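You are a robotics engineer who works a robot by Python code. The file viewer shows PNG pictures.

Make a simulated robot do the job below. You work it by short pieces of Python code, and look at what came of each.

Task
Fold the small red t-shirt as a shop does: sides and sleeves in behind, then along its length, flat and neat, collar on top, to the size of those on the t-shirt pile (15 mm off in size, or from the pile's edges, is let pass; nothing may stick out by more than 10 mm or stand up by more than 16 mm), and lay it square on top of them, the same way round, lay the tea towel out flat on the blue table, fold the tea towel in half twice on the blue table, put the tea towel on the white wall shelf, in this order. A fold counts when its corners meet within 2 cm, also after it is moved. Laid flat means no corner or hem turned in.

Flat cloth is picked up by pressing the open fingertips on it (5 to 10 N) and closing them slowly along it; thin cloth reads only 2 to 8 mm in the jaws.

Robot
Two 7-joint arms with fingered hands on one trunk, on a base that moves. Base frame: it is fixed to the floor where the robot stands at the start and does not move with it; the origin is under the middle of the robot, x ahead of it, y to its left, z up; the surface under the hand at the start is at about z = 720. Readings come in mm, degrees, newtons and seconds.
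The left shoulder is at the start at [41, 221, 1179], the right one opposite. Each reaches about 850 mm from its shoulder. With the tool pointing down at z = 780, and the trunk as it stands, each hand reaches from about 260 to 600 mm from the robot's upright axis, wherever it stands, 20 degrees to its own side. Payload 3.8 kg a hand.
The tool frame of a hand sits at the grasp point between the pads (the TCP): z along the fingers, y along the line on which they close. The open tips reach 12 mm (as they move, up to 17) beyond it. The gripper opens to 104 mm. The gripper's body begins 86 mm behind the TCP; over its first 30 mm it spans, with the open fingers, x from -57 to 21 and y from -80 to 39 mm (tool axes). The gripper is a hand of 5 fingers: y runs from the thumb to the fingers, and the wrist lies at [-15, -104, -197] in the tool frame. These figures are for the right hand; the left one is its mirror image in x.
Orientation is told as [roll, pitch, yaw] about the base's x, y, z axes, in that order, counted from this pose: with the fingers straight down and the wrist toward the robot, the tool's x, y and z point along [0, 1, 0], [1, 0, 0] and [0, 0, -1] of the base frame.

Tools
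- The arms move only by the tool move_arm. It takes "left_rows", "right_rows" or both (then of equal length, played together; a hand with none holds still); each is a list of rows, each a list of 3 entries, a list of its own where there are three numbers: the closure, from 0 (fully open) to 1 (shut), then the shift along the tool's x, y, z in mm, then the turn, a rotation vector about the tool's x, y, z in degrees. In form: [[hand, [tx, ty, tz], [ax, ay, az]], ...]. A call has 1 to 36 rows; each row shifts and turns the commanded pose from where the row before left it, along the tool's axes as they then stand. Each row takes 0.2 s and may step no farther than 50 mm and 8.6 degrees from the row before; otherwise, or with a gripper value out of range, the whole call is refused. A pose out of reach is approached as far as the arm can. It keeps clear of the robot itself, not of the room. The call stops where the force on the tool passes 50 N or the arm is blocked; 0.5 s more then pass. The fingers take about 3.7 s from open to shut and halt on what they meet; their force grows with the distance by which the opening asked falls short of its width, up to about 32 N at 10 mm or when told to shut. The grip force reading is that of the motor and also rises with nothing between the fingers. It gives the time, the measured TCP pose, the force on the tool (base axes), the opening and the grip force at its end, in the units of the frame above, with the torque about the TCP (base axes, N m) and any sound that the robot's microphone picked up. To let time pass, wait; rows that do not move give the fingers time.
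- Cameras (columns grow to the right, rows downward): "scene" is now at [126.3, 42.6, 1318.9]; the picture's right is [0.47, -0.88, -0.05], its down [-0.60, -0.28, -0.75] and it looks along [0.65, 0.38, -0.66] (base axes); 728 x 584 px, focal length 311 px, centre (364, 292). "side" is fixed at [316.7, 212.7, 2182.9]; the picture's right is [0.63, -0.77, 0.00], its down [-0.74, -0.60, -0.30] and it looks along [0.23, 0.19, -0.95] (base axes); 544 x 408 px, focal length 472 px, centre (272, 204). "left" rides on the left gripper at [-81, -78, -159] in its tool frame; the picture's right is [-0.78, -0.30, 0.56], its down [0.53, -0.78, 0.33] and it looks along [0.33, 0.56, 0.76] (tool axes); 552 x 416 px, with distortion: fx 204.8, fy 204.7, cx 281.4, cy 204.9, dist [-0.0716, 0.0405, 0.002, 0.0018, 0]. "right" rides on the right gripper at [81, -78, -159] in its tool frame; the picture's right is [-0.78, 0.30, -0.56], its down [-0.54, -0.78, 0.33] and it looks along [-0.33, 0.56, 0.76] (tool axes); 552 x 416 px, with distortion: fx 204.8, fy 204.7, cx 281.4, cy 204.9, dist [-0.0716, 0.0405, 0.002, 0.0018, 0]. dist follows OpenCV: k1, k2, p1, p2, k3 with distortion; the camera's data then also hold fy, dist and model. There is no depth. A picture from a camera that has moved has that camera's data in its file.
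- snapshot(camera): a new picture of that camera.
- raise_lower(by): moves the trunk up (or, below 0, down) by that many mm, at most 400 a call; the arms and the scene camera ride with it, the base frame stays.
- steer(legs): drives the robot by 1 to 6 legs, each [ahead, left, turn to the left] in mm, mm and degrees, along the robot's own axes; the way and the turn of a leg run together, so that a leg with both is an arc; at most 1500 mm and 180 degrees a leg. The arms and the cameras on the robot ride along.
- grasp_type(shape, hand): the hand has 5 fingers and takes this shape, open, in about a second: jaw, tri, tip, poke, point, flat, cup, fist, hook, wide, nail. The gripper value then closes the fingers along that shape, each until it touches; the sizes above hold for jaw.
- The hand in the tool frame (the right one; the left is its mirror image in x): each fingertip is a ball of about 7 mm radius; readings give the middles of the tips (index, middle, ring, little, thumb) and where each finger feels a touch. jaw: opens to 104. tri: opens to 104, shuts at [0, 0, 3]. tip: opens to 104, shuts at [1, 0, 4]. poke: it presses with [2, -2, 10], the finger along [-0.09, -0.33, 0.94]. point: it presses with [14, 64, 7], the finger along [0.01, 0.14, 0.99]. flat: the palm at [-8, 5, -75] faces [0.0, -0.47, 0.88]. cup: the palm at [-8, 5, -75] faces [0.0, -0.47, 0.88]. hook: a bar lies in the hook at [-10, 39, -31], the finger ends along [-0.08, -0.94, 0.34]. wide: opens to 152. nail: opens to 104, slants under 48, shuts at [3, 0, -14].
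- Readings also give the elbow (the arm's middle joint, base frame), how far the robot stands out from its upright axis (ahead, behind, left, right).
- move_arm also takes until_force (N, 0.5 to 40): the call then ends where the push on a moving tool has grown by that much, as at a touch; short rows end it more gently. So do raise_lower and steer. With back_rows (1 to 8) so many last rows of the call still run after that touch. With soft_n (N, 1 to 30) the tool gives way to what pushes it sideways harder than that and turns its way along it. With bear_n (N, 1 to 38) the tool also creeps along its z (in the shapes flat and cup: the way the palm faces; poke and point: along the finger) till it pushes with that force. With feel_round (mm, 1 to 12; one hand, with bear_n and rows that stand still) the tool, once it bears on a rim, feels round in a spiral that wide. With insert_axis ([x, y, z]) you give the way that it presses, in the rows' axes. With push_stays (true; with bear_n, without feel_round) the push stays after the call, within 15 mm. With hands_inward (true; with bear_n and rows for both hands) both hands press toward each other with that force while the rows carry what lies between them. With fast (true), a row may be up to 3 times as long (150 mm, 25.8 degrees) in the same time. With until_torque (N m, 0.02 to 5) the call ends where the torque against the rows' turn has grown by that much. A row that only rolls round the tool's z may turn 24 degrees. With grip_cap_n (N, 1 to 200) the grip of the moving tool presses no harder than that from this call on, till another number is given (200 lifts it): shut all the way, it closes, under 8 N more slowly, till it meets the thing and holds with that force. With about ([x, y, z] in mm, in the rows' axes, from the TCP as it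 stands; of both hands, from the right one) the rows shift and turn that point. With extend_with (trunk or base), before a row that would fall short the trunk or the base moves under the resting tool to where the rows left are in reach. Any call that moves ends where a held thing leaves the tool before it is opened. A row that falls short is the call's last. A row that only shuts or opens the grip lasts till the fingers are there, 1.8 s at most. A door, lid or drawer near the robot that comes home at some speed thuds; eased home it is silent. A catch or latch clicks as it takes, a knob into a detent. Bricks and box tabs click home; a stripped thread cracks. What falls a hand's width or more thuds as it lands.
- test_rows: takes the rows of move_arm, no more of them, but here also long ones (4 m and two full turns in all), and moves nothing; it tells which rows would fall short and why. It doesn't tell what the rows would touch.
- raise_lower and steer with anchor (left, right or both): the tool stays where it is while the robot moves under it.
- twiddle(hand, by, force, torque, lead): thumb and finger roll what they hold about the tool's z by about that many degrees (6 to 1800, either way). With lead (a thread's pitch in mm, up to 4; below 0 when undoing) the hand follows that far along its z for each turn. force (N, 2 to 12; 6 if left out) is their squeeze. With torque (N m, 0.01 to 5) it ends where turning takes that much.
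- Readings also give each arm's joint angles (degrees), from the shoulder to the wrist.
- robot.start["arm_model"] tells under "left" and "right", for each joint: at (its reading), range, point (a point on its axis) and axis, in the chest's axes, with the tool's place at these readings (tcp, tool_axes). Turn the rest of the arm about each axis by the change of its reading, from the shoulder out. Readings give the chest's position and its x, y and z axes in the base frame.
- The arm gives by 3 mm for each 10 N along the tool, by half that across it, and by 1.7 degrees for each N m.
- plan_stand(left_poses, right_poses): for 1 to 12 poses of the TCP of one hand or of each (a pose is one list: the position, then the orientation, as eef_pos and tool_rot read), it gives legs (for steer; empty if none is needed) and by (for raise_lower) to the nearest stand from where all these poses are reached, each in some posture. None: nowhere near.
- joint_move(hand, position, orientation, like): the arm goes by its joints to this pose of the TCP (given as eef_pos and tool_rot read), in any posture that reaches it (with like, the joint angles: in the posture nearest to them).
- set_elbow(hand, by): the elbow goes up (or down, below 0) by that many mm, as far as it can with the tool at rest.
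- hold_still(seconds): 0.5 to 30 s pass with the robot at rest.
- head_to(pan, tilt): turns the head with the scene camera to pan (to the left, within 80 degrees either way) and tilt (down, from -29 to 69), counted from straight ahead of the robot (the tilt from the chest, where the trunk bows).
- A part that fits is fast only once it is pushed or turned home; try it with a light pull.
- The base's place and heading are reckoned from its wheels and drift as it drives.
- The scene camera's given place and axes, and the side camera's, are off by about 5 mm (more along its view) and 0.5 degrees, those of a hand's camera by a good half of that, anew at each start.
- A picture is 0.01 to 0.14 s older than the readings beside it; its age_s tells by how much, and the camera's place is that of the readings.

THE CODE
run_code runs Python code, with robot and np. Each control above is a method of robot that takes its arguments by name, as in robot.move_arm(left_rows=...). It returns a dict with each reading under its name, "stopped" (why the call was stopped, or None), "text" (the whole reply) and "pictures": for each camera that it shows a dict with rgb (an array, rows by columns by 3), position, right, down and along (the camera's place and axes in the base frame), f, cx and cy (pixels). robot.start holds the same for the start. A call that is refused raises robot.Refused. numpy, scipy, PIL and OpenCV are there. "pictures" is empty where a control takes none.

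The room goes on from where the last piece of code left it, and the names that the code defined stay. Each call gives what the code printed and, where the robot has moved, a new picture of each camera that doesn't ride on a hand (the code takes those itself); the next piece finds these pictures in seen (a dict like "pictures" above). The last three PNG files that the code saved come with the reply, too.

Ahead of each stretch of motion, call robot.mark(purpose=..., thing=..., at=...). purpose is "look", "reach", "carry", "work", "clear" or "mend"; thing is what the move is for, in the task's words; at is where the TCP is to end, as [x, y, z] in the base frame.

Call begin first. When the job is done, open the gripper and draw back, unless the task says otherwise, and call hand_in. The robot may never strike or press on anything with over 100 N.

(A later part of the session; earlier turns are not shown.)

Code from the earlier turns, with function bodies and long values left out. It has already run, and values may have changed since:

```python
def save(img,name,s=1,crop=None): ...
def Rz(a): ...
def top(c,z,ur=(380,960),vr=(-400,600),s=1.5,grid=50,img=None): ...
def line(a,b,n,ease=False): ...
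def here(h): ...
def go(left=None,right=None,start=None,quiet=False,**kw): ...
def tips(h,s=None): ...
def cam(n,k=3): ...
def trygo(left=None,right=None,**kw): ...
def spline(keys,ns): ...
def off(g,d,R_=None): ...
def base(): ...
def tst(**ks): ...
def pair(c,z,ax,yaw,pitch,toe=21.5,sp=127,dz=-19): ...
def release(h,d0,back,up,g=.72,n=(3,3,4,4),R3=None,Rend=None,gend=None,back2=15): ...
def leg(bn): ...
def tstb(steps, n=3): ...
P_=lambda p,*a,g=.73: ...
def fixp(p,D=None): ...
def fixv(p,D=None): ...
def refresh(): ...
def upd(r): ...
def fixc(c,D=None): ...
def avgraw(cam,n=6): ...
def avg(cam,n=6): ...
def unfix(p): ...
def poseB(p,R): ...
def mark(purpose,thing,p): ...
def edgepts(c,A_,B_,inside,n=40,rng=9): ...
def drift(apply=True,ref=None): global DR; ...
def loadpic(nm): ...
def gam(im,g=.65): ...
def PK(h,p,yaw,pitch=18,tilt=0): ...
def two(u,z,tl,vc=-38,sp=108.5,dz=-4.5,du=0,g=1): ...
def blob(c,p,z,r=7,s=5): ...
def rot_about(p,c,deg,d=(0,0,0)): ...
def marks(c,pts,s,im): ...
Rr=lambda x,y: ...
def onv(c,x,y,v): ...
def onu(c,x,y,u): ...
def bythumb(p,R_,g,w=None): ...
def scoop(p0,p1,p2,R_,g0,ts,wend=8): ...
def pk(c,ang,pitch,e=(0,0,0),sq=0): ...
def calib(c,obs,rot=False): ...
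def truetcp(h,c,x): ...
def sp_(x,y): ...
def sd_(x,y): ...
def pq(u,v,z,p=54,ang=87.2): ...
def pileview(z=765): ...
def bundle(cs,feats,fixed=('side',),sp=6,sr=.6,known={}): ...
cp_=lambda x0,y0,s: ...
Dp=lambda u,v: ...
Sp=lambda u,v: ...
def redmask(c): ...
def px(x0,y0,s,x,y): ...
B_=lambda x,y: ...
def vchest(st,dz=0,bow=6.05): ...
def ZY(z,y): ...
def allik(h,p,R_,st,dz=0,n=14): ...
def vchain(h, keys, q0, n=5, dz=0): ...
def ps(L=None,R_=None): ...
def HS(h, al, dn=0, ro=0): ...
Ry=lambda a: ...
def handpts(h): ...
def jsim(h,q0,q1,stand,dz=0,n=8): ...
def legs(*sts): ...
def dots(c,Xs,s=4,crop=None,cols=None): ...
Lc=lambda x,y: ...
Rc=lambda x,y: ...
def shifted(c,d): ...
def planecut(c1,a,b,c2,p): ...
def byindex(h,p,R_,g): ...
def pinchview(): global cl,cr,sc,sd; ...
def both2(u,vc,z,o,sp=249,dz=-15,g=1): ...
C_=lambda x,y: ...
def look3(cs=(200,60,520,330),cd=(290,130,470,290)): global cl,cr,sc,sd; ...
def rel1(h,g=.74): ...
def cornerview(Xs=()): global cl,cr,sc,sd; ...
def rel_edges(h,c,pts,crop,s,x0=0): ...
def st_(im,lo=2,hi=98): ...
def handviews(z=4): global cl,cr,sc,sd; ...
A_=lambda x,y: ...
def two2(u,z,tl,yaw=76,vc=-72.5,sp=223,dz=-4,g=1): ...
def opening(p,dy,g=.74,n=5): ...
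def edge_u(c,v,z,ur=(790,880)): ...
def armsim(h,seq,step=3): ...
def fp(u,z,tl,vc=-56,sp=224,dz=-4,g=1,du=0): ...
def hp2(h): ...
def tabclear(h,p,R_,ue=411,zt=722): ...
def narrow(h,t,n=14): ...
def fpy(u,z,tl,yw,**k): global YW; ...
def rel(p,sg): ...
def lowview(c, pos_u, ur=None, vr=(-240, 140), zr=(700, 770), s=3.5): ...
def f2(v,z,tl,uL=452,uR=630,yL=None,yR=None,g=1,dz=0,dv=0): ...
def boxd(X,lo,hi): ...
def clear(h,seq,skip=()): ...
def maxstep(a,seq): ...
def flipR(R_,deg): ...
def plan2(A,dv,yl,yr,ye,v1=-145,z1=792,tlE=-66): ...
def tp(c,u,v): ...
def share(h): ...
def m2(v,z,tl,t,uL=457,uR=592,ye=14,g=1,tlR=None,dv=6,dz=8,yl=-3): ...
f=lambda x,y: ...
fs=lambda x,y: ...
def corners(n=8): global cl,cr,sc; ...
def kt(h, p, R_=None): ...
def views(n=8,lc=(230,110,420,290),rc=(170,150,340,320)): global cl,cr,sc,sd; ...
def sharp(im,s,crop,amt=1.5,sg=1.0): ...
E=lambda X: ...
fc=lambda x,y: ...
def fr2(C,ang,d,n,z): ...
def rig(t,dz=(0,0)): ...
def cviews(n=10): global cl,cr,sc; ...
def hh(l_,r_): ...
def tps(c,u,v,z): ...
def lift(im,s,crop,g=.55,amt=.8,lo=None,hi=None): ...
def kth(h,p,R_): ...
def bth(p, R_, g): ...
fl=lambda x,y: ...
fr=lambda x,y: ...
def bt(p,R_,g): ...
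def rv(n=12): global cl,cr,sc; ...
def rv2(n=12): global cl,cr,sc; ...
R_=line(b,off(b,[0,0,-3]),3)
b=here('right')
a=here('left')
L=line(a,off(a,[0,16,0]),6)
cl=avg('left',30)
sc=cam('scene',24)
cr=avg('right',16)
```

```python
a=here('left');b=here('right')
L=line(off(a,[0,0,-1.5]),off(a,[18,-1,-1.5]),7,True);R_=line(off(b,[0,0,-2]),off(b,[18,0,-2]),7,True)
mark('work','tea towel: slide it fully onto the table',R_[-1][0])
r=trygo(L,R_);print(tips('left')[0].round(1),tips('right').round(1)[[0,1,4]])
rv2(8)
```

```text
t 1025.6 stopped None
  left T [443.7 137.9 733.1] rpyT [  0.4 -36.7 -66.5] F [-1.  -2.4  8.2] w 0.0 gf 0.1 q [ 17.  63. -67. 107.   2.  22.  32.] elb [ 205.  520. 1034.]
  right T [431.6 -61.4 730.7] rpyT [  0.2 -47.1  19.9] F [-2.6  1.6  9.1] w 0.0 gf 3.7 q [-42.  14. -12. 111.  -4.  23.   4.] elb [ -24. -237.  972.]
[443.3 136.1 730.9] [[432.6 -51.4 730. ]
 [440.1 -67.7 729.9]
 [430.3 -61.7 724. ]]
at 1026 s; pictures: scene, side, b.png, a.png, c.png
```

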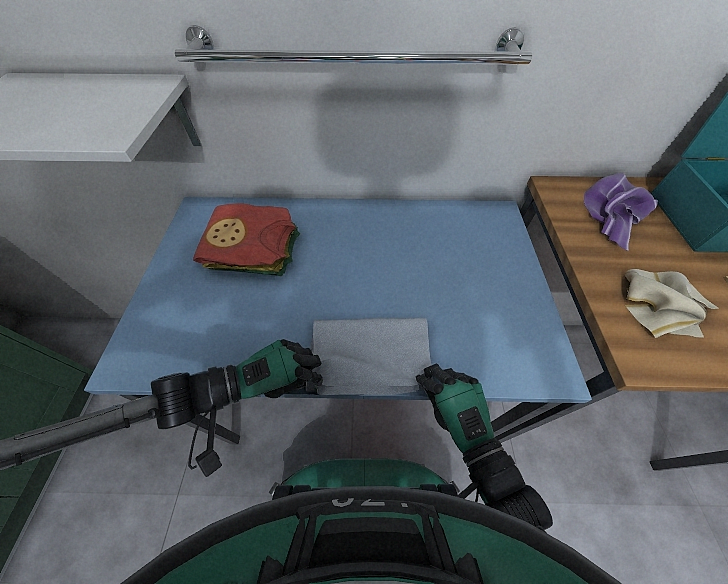

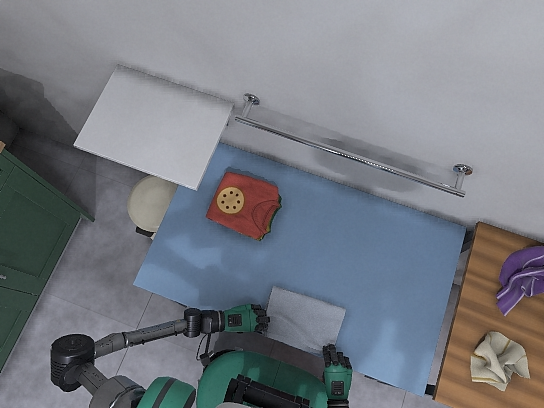

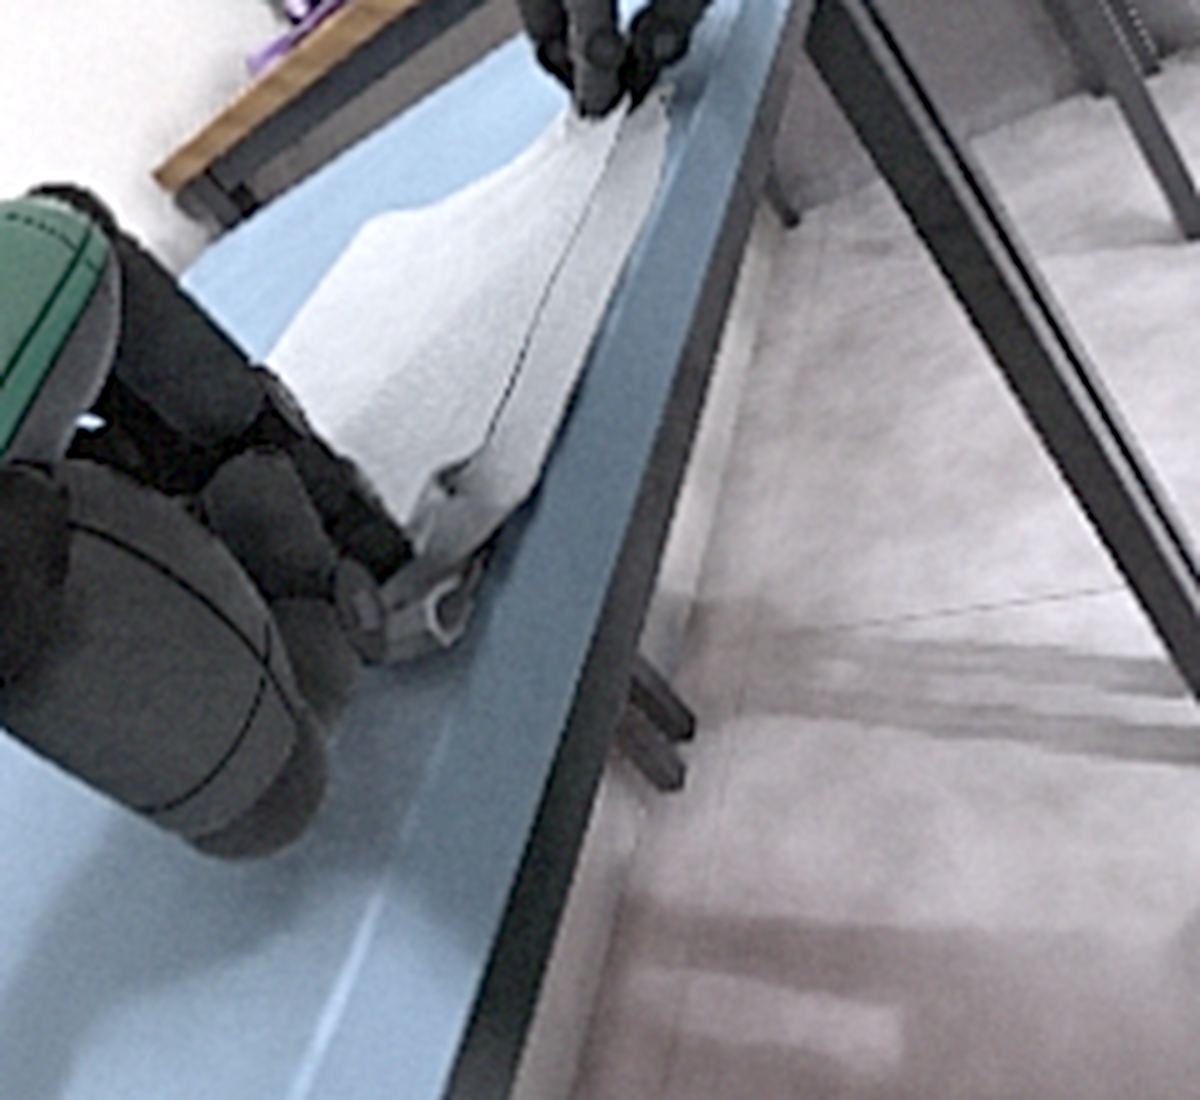

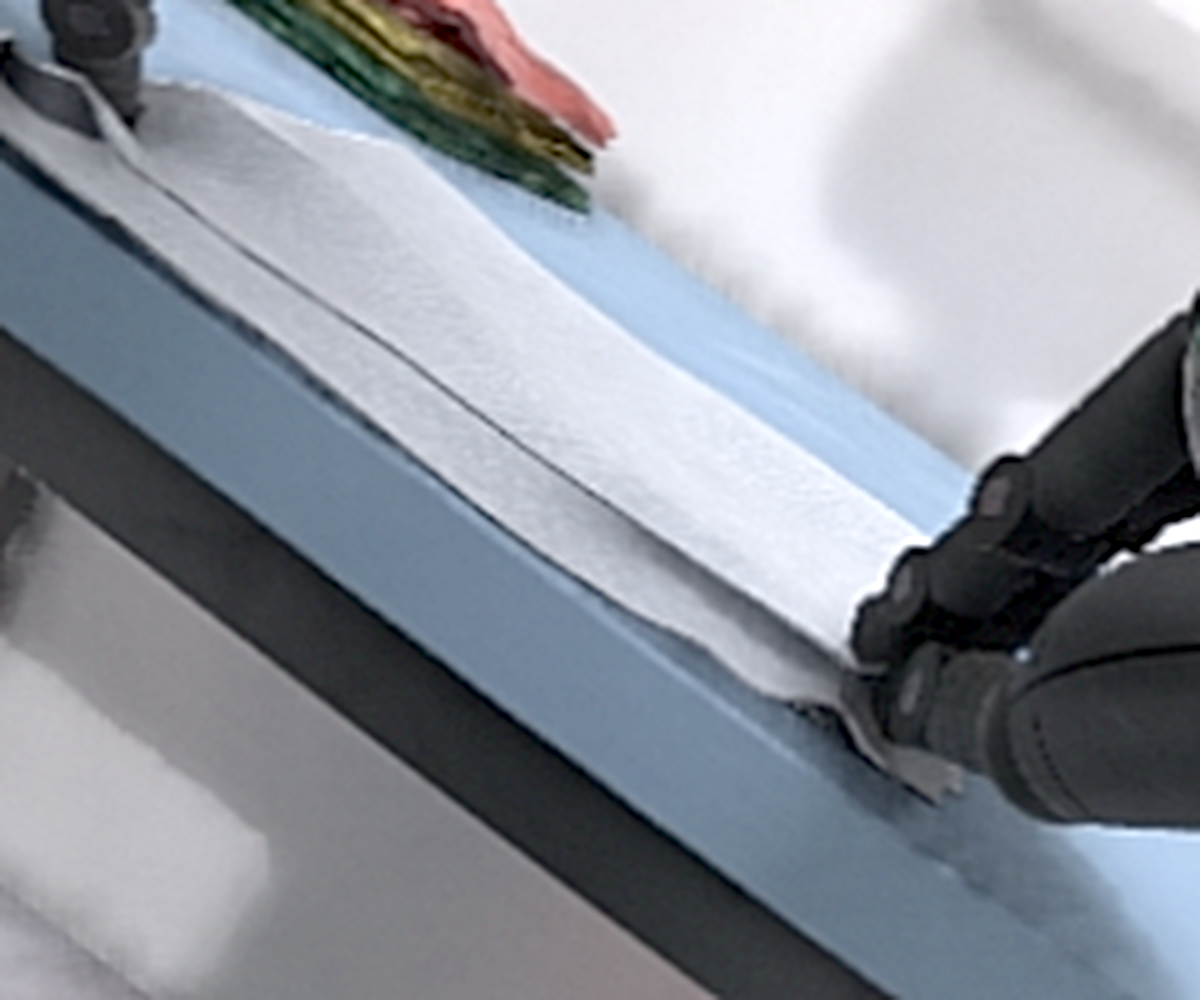

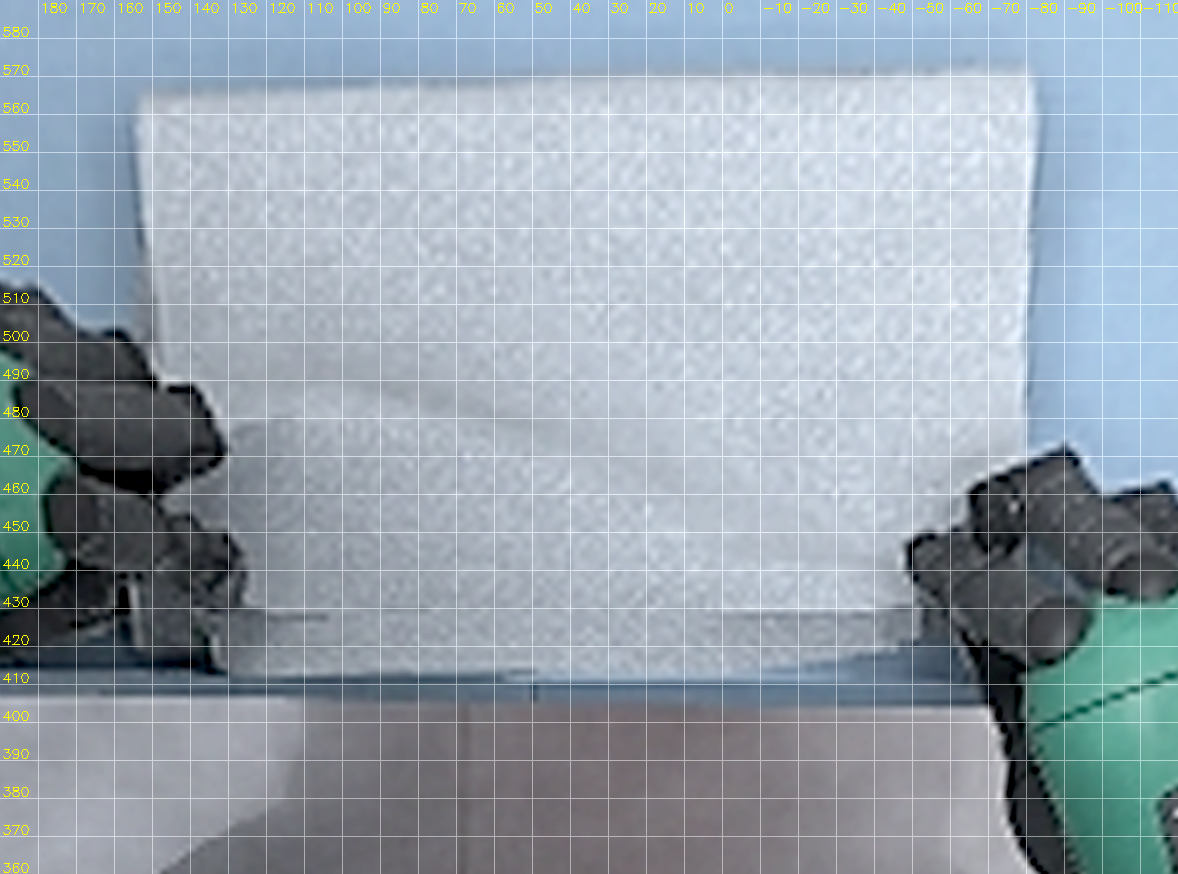

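```python
a=here('left');b=here('right')
L=spline([a,off(a,[2,0,10]),off(a,[0,2,30])],[3,3]);R_=line(b,off(b,[0,0,.3]),6)
mark('work','tea towel: press the left corner flat',L[-1][0])
r=trygo(L,R_);print(tips('left')[0].round(1))
cl=avg('left',20);sc=cam('scene',16);cr=avg('right',16)
save(lift(cl['rgb'],11,(250,215,350,320),.7,.8),'b.png')
save(lift(top(sc,726,(395,490),(70,180),10,10),1,(0,0,1100,950),.7,0),'c.png')
save(lift(cr['rgb'],12,(55,90,155,170),.7,.8),'a.png')
```

```text
t 1027.3 stopped None
  left T [444.3 140.1 759.6] rpyT [  0.4 -36.4 -66.4] F [ 0.9 -1.2  0.5] w 0.0 gf 0.1 q [ 18.  67. -66. 113.   2.  20.  33.] elb [ 203.  530. 1052.]
  right T [432.  -61.4 730.7] rpyT [  0.2 -47.1  20. ] F [-2.1  1.3  8.6] w 0.0 gf 3.8 q [-42.  14. -12. 111.  -4.  23.   4.] elb [ -24. -237.  972.]
[440.8 140.  756.1]
at 1027 s; pictures: scene, side, b.png, c.png, a.png
```

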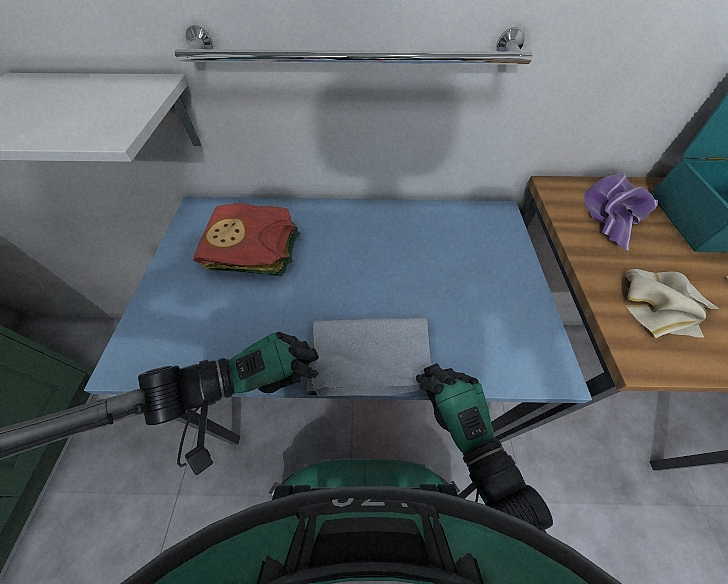

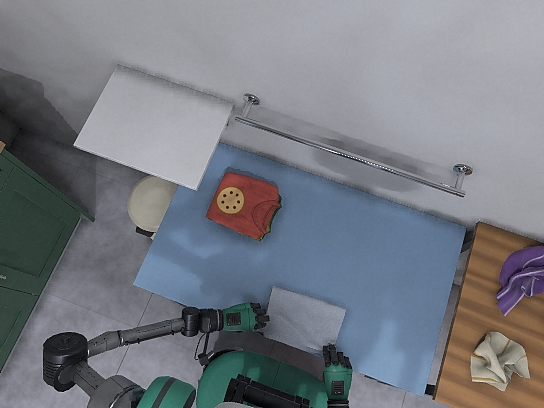

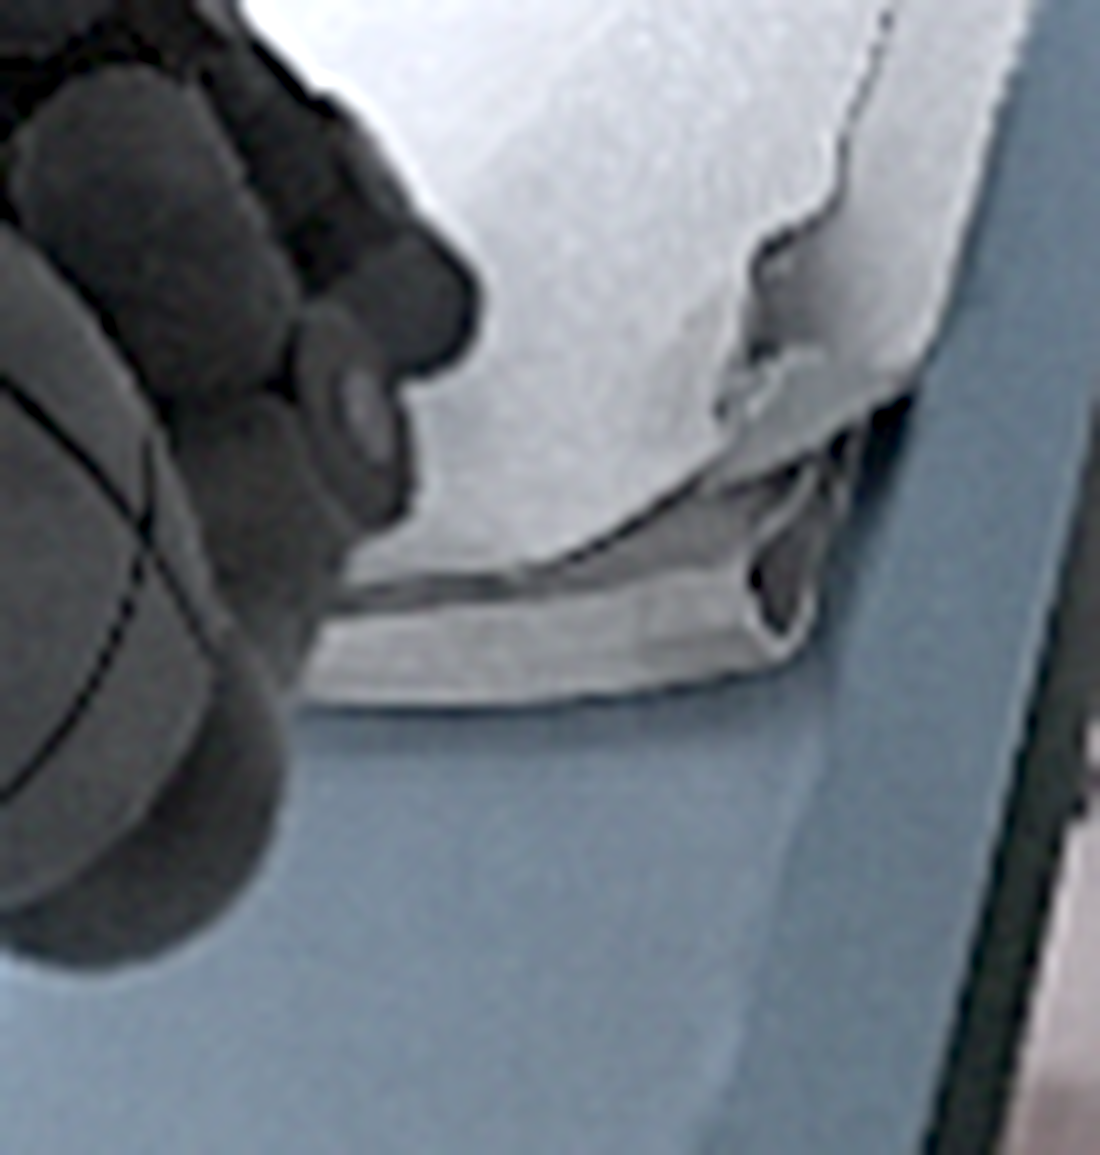

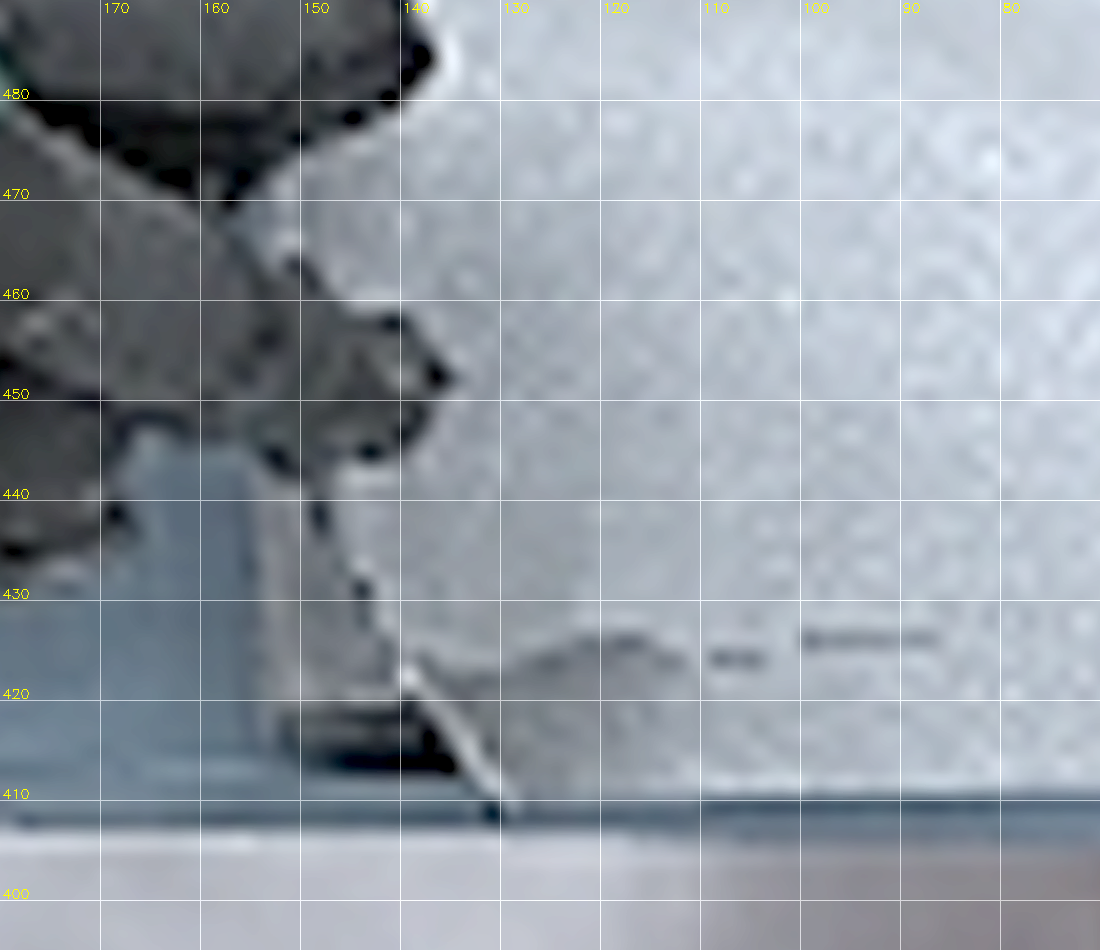

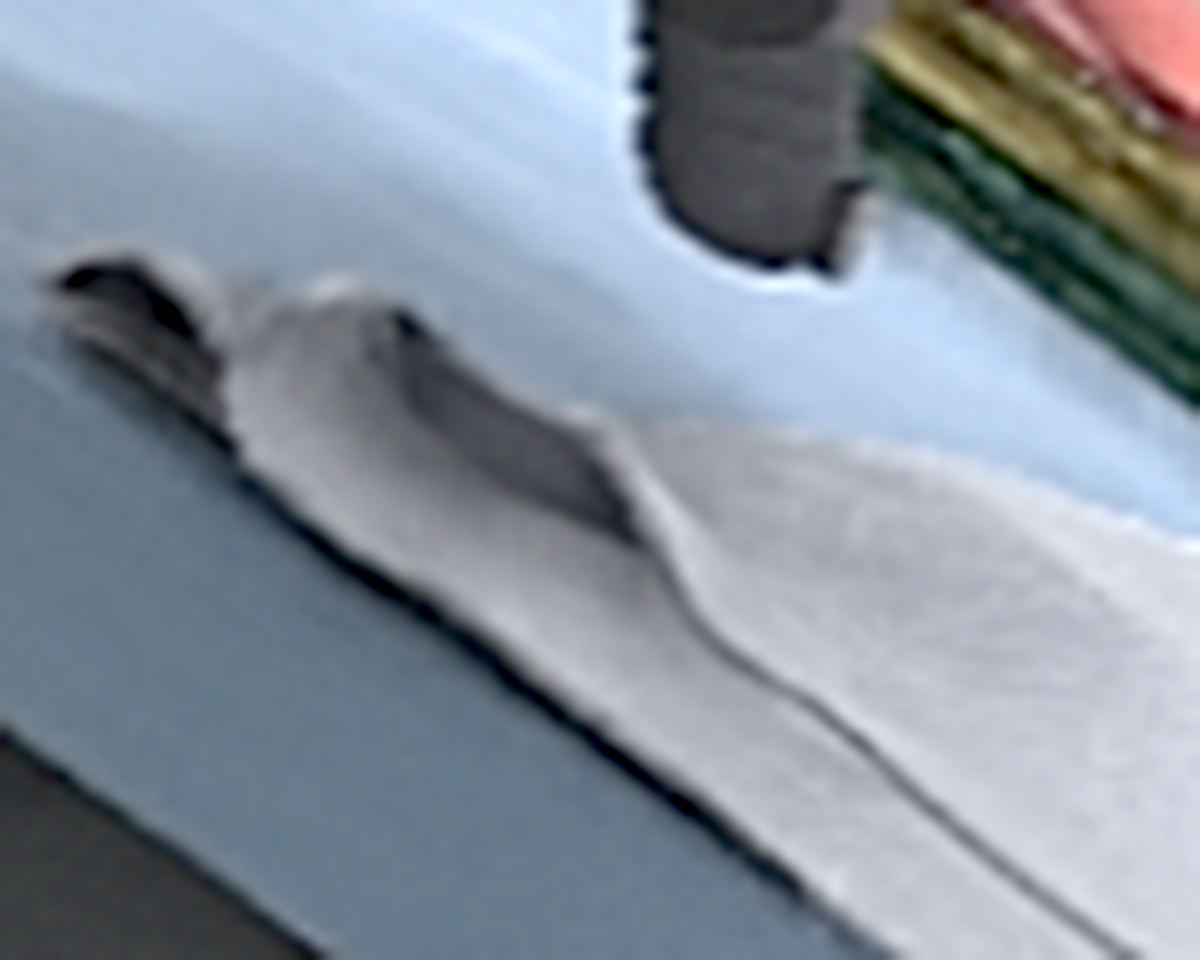

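```python
a=here('left')
L=spline([a,kt('left',[430,120,757]),kt('left',[421,122,743]),kt('left',[419.5,132,735]),kt('left',[419.5,138,731])],[3,3,3,3])
r=trygo(L)
a=here('left');go([a]*3,bear_n=5);print(tips('left')[0].round(1))
def lv(n=16):
    global cl,cr,sc
    cl=avg('left',n);sc=cam('scene',n);cr=avg('right',n)
    save(lift(cl['rgb'],11,(250,205,350,310),.7,.8),'b.png')
    save(lift(top(sc,726,(395,490),(70,180),10,10),1,(0,0,1100,950),.7,0),'c.png')
    save(lift(cr['rgb'],12,(45,85,145,165),.7,.8),'a.png')
lv()
```

```text
t 1030.8 stopped None
  left T [423.3 137.8 734.5] rpyT [  0.4 -36.4 -66.4] F [ 0.6 -1.2  0.6] w 0.0 gf 0.1 q [ 12.  65. -64. 110.   3.  21.  28.] elb [ 192.  524. 1038.]
  right T [432.  -61.4 730.7] rpyT [  0.2 -47.1  20. ] F [-2.1  1.   9. ] w 0.0 gf 3.9 q [-42.  14. -12. 111.  -4.  23.   4.] elb [ -24. -237.  972.]
t 1032.0 stopped None
  left T [424.2 136.1 733.5] rpyT [  0.4 -36.6 -66.4] F [ 0.9 -1.   5.5] w 0.0 gf 0.1 q [ 12.  64. -64. 110.   3.  21.  28.] elb [ 192.  523. 1036.]
  right T [431.9 -61.5 730.7] rpyT [  0.2 -47.1  20. ] F [-2.1  1.3  8.8] w 0.0 gf 3.9 q [-42.  14. -12. 111.  -4.  23.   4.] elb [ -24. -237.  972.]
[423.1 132.7 731.7]
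at 1032 s; pictures: scene, side, b.png, c.png, a.png
```

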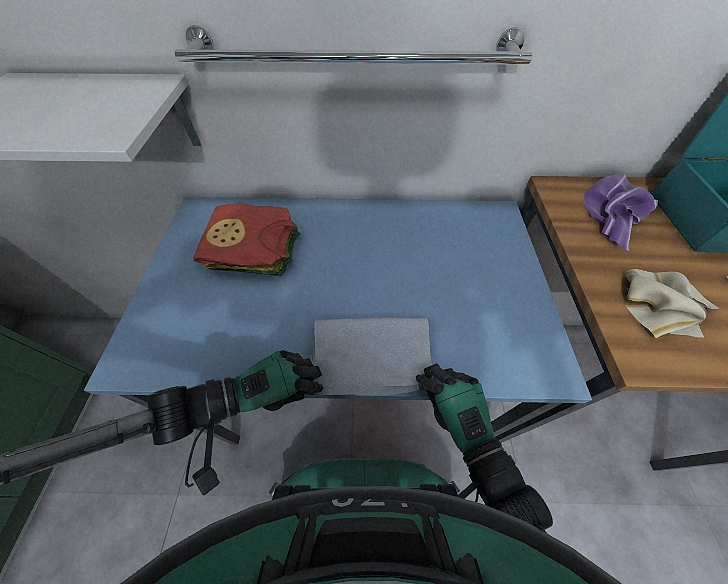

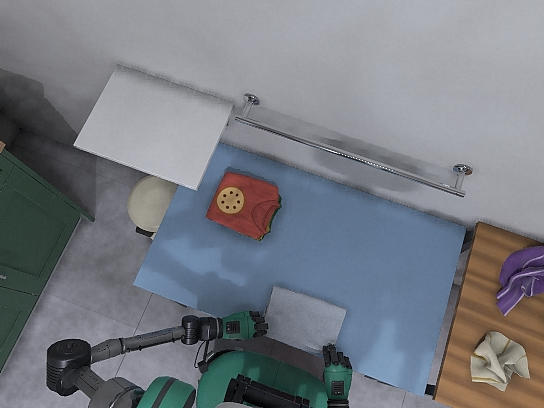

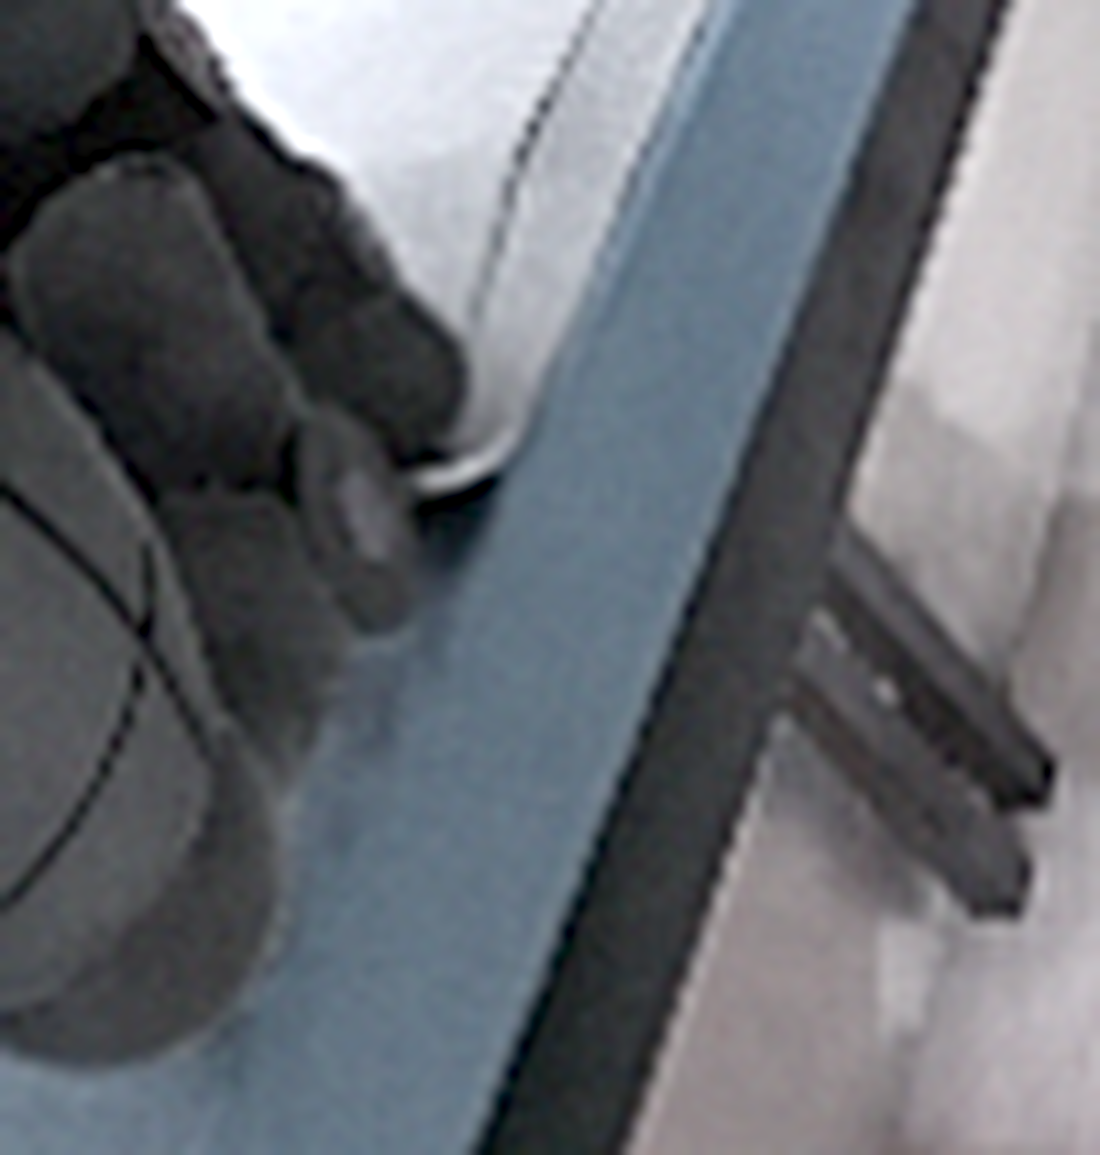

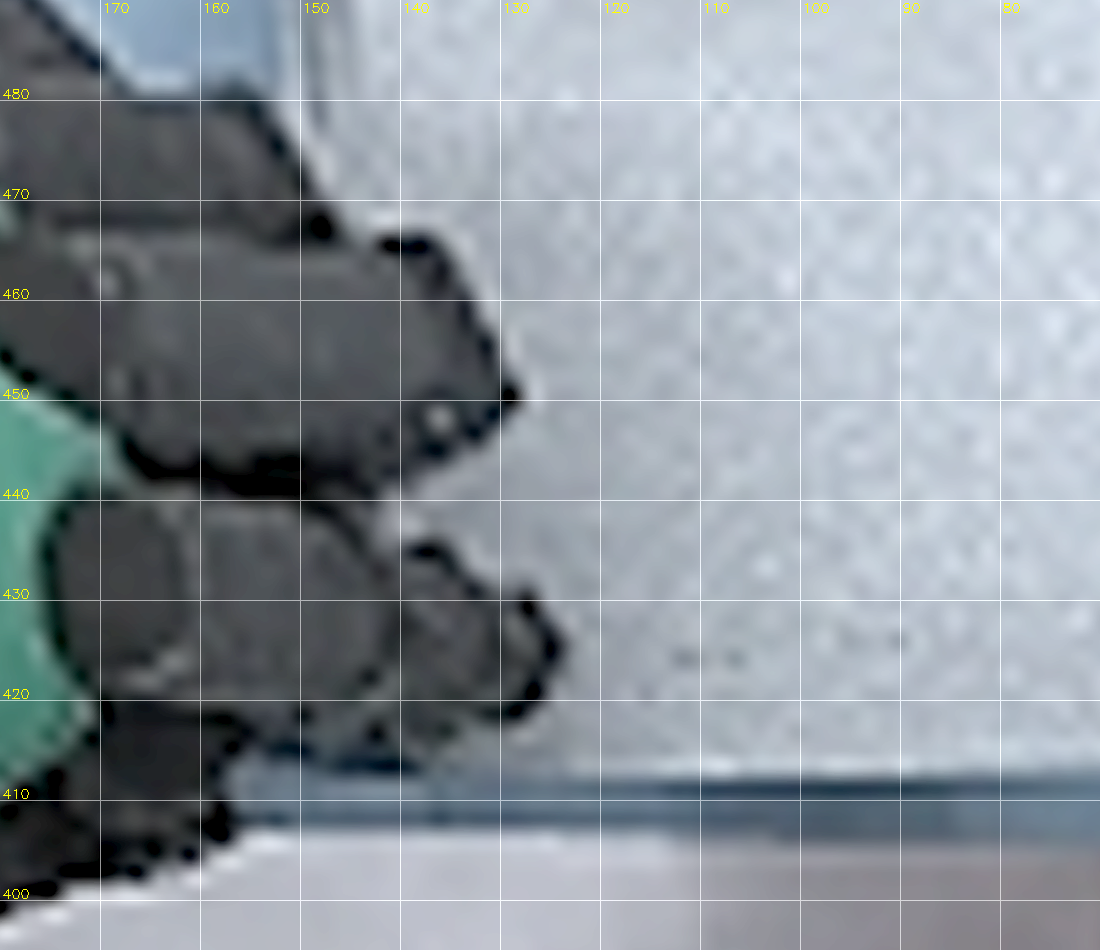

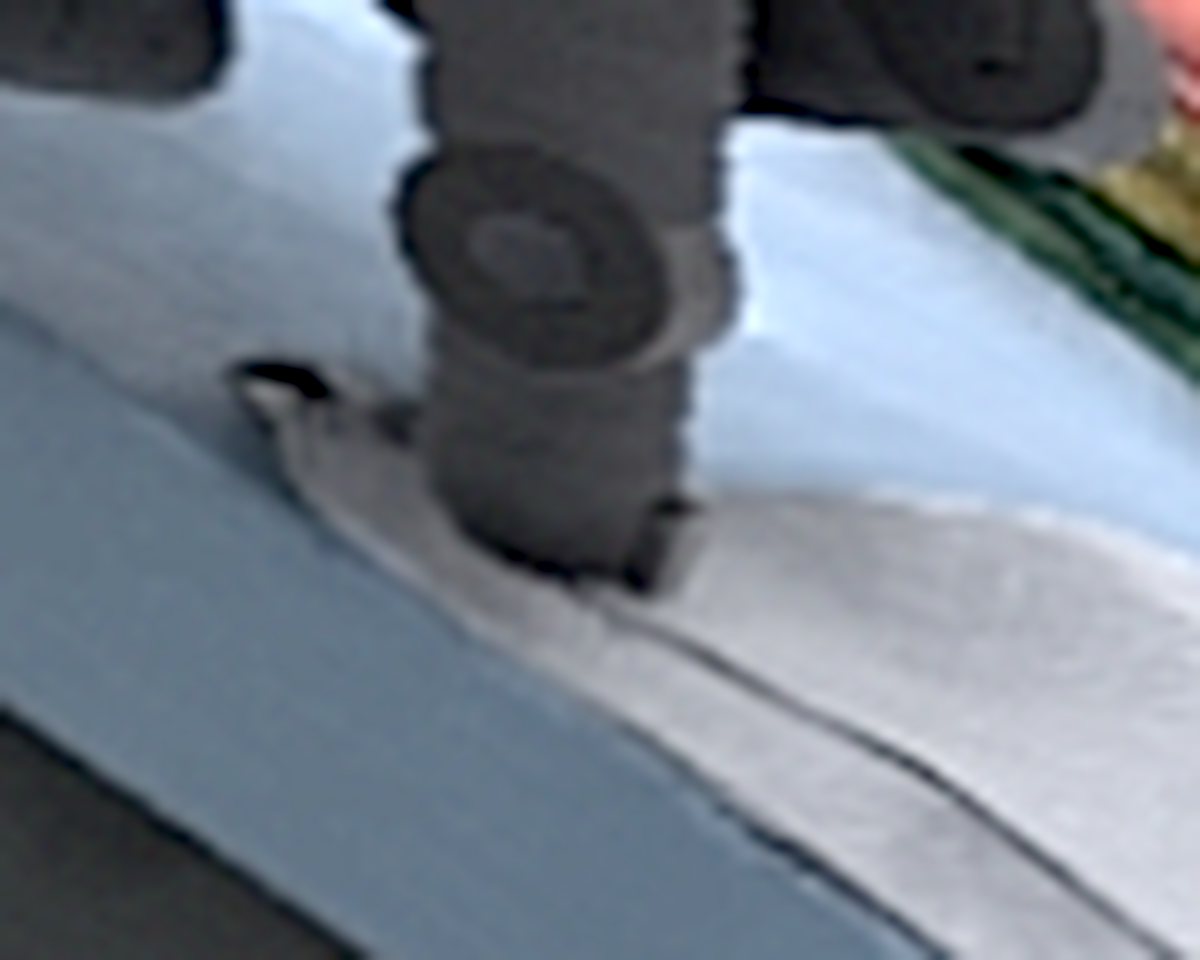

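```python
a=here('left')
go(line(a,off(a,[-1,11,0]),5),bear_n=3.5);print(tips('left')[0].round(1))
a=here('left')
L=spline([a,off(a,[1,0,12]),off(a,[16,-10,36])],[3,3])
r=trygo(L);print(tips('left')[0].round(1))
lv()
save(lift(cl['rgb'],11,(270,235,370,340),.7,.8),'b.png')
```

```text
t 1033.3 stopped None
  left T [423.5 145.2 732.7] rpyT [  0.3 -36.8 -66.5] F [ 0.6 -5.   5. ] w 0.0 gf 0.0 q [ 12.  66. -64. 109.   3.  23.  28.] elb [ 191.  526. 1040.]
  right T [431.9 -61.4 730.6] rpyT [  0.2 -47.1  19.9] F [-1.8  2.5  8.4] w 0.0 gf 4.0 q [-42.  14. -12. 111.  -4.  23.   4.] elb [ -24. -237.  972.]
[424.  140.7 730.3]
t 1035.0 stopped None
  left T [439.5 137.1 766.5] rpyT [  0.1 -36.2 -66.4] F [ 0.7 -1.   0.4] w 0.0 gf 0.0 q [ 17.  68. -66. 115.   2.  18.  34.] elb [ 201.  533. 1056.]
  right T [432.1 -61.4 730.6] rpyT [  0.2 -47.1  19.9] F [-2.3  1.2  8.8] w 0.0 gf 4.3 q [-42.  14. -12. 111.  -4.  23.   4.] elb [ -24. -237.  972.]
[439.2 134.1 765.1]
at 1035 s; pictures: scene, side, c.png, a.png, b.png
```

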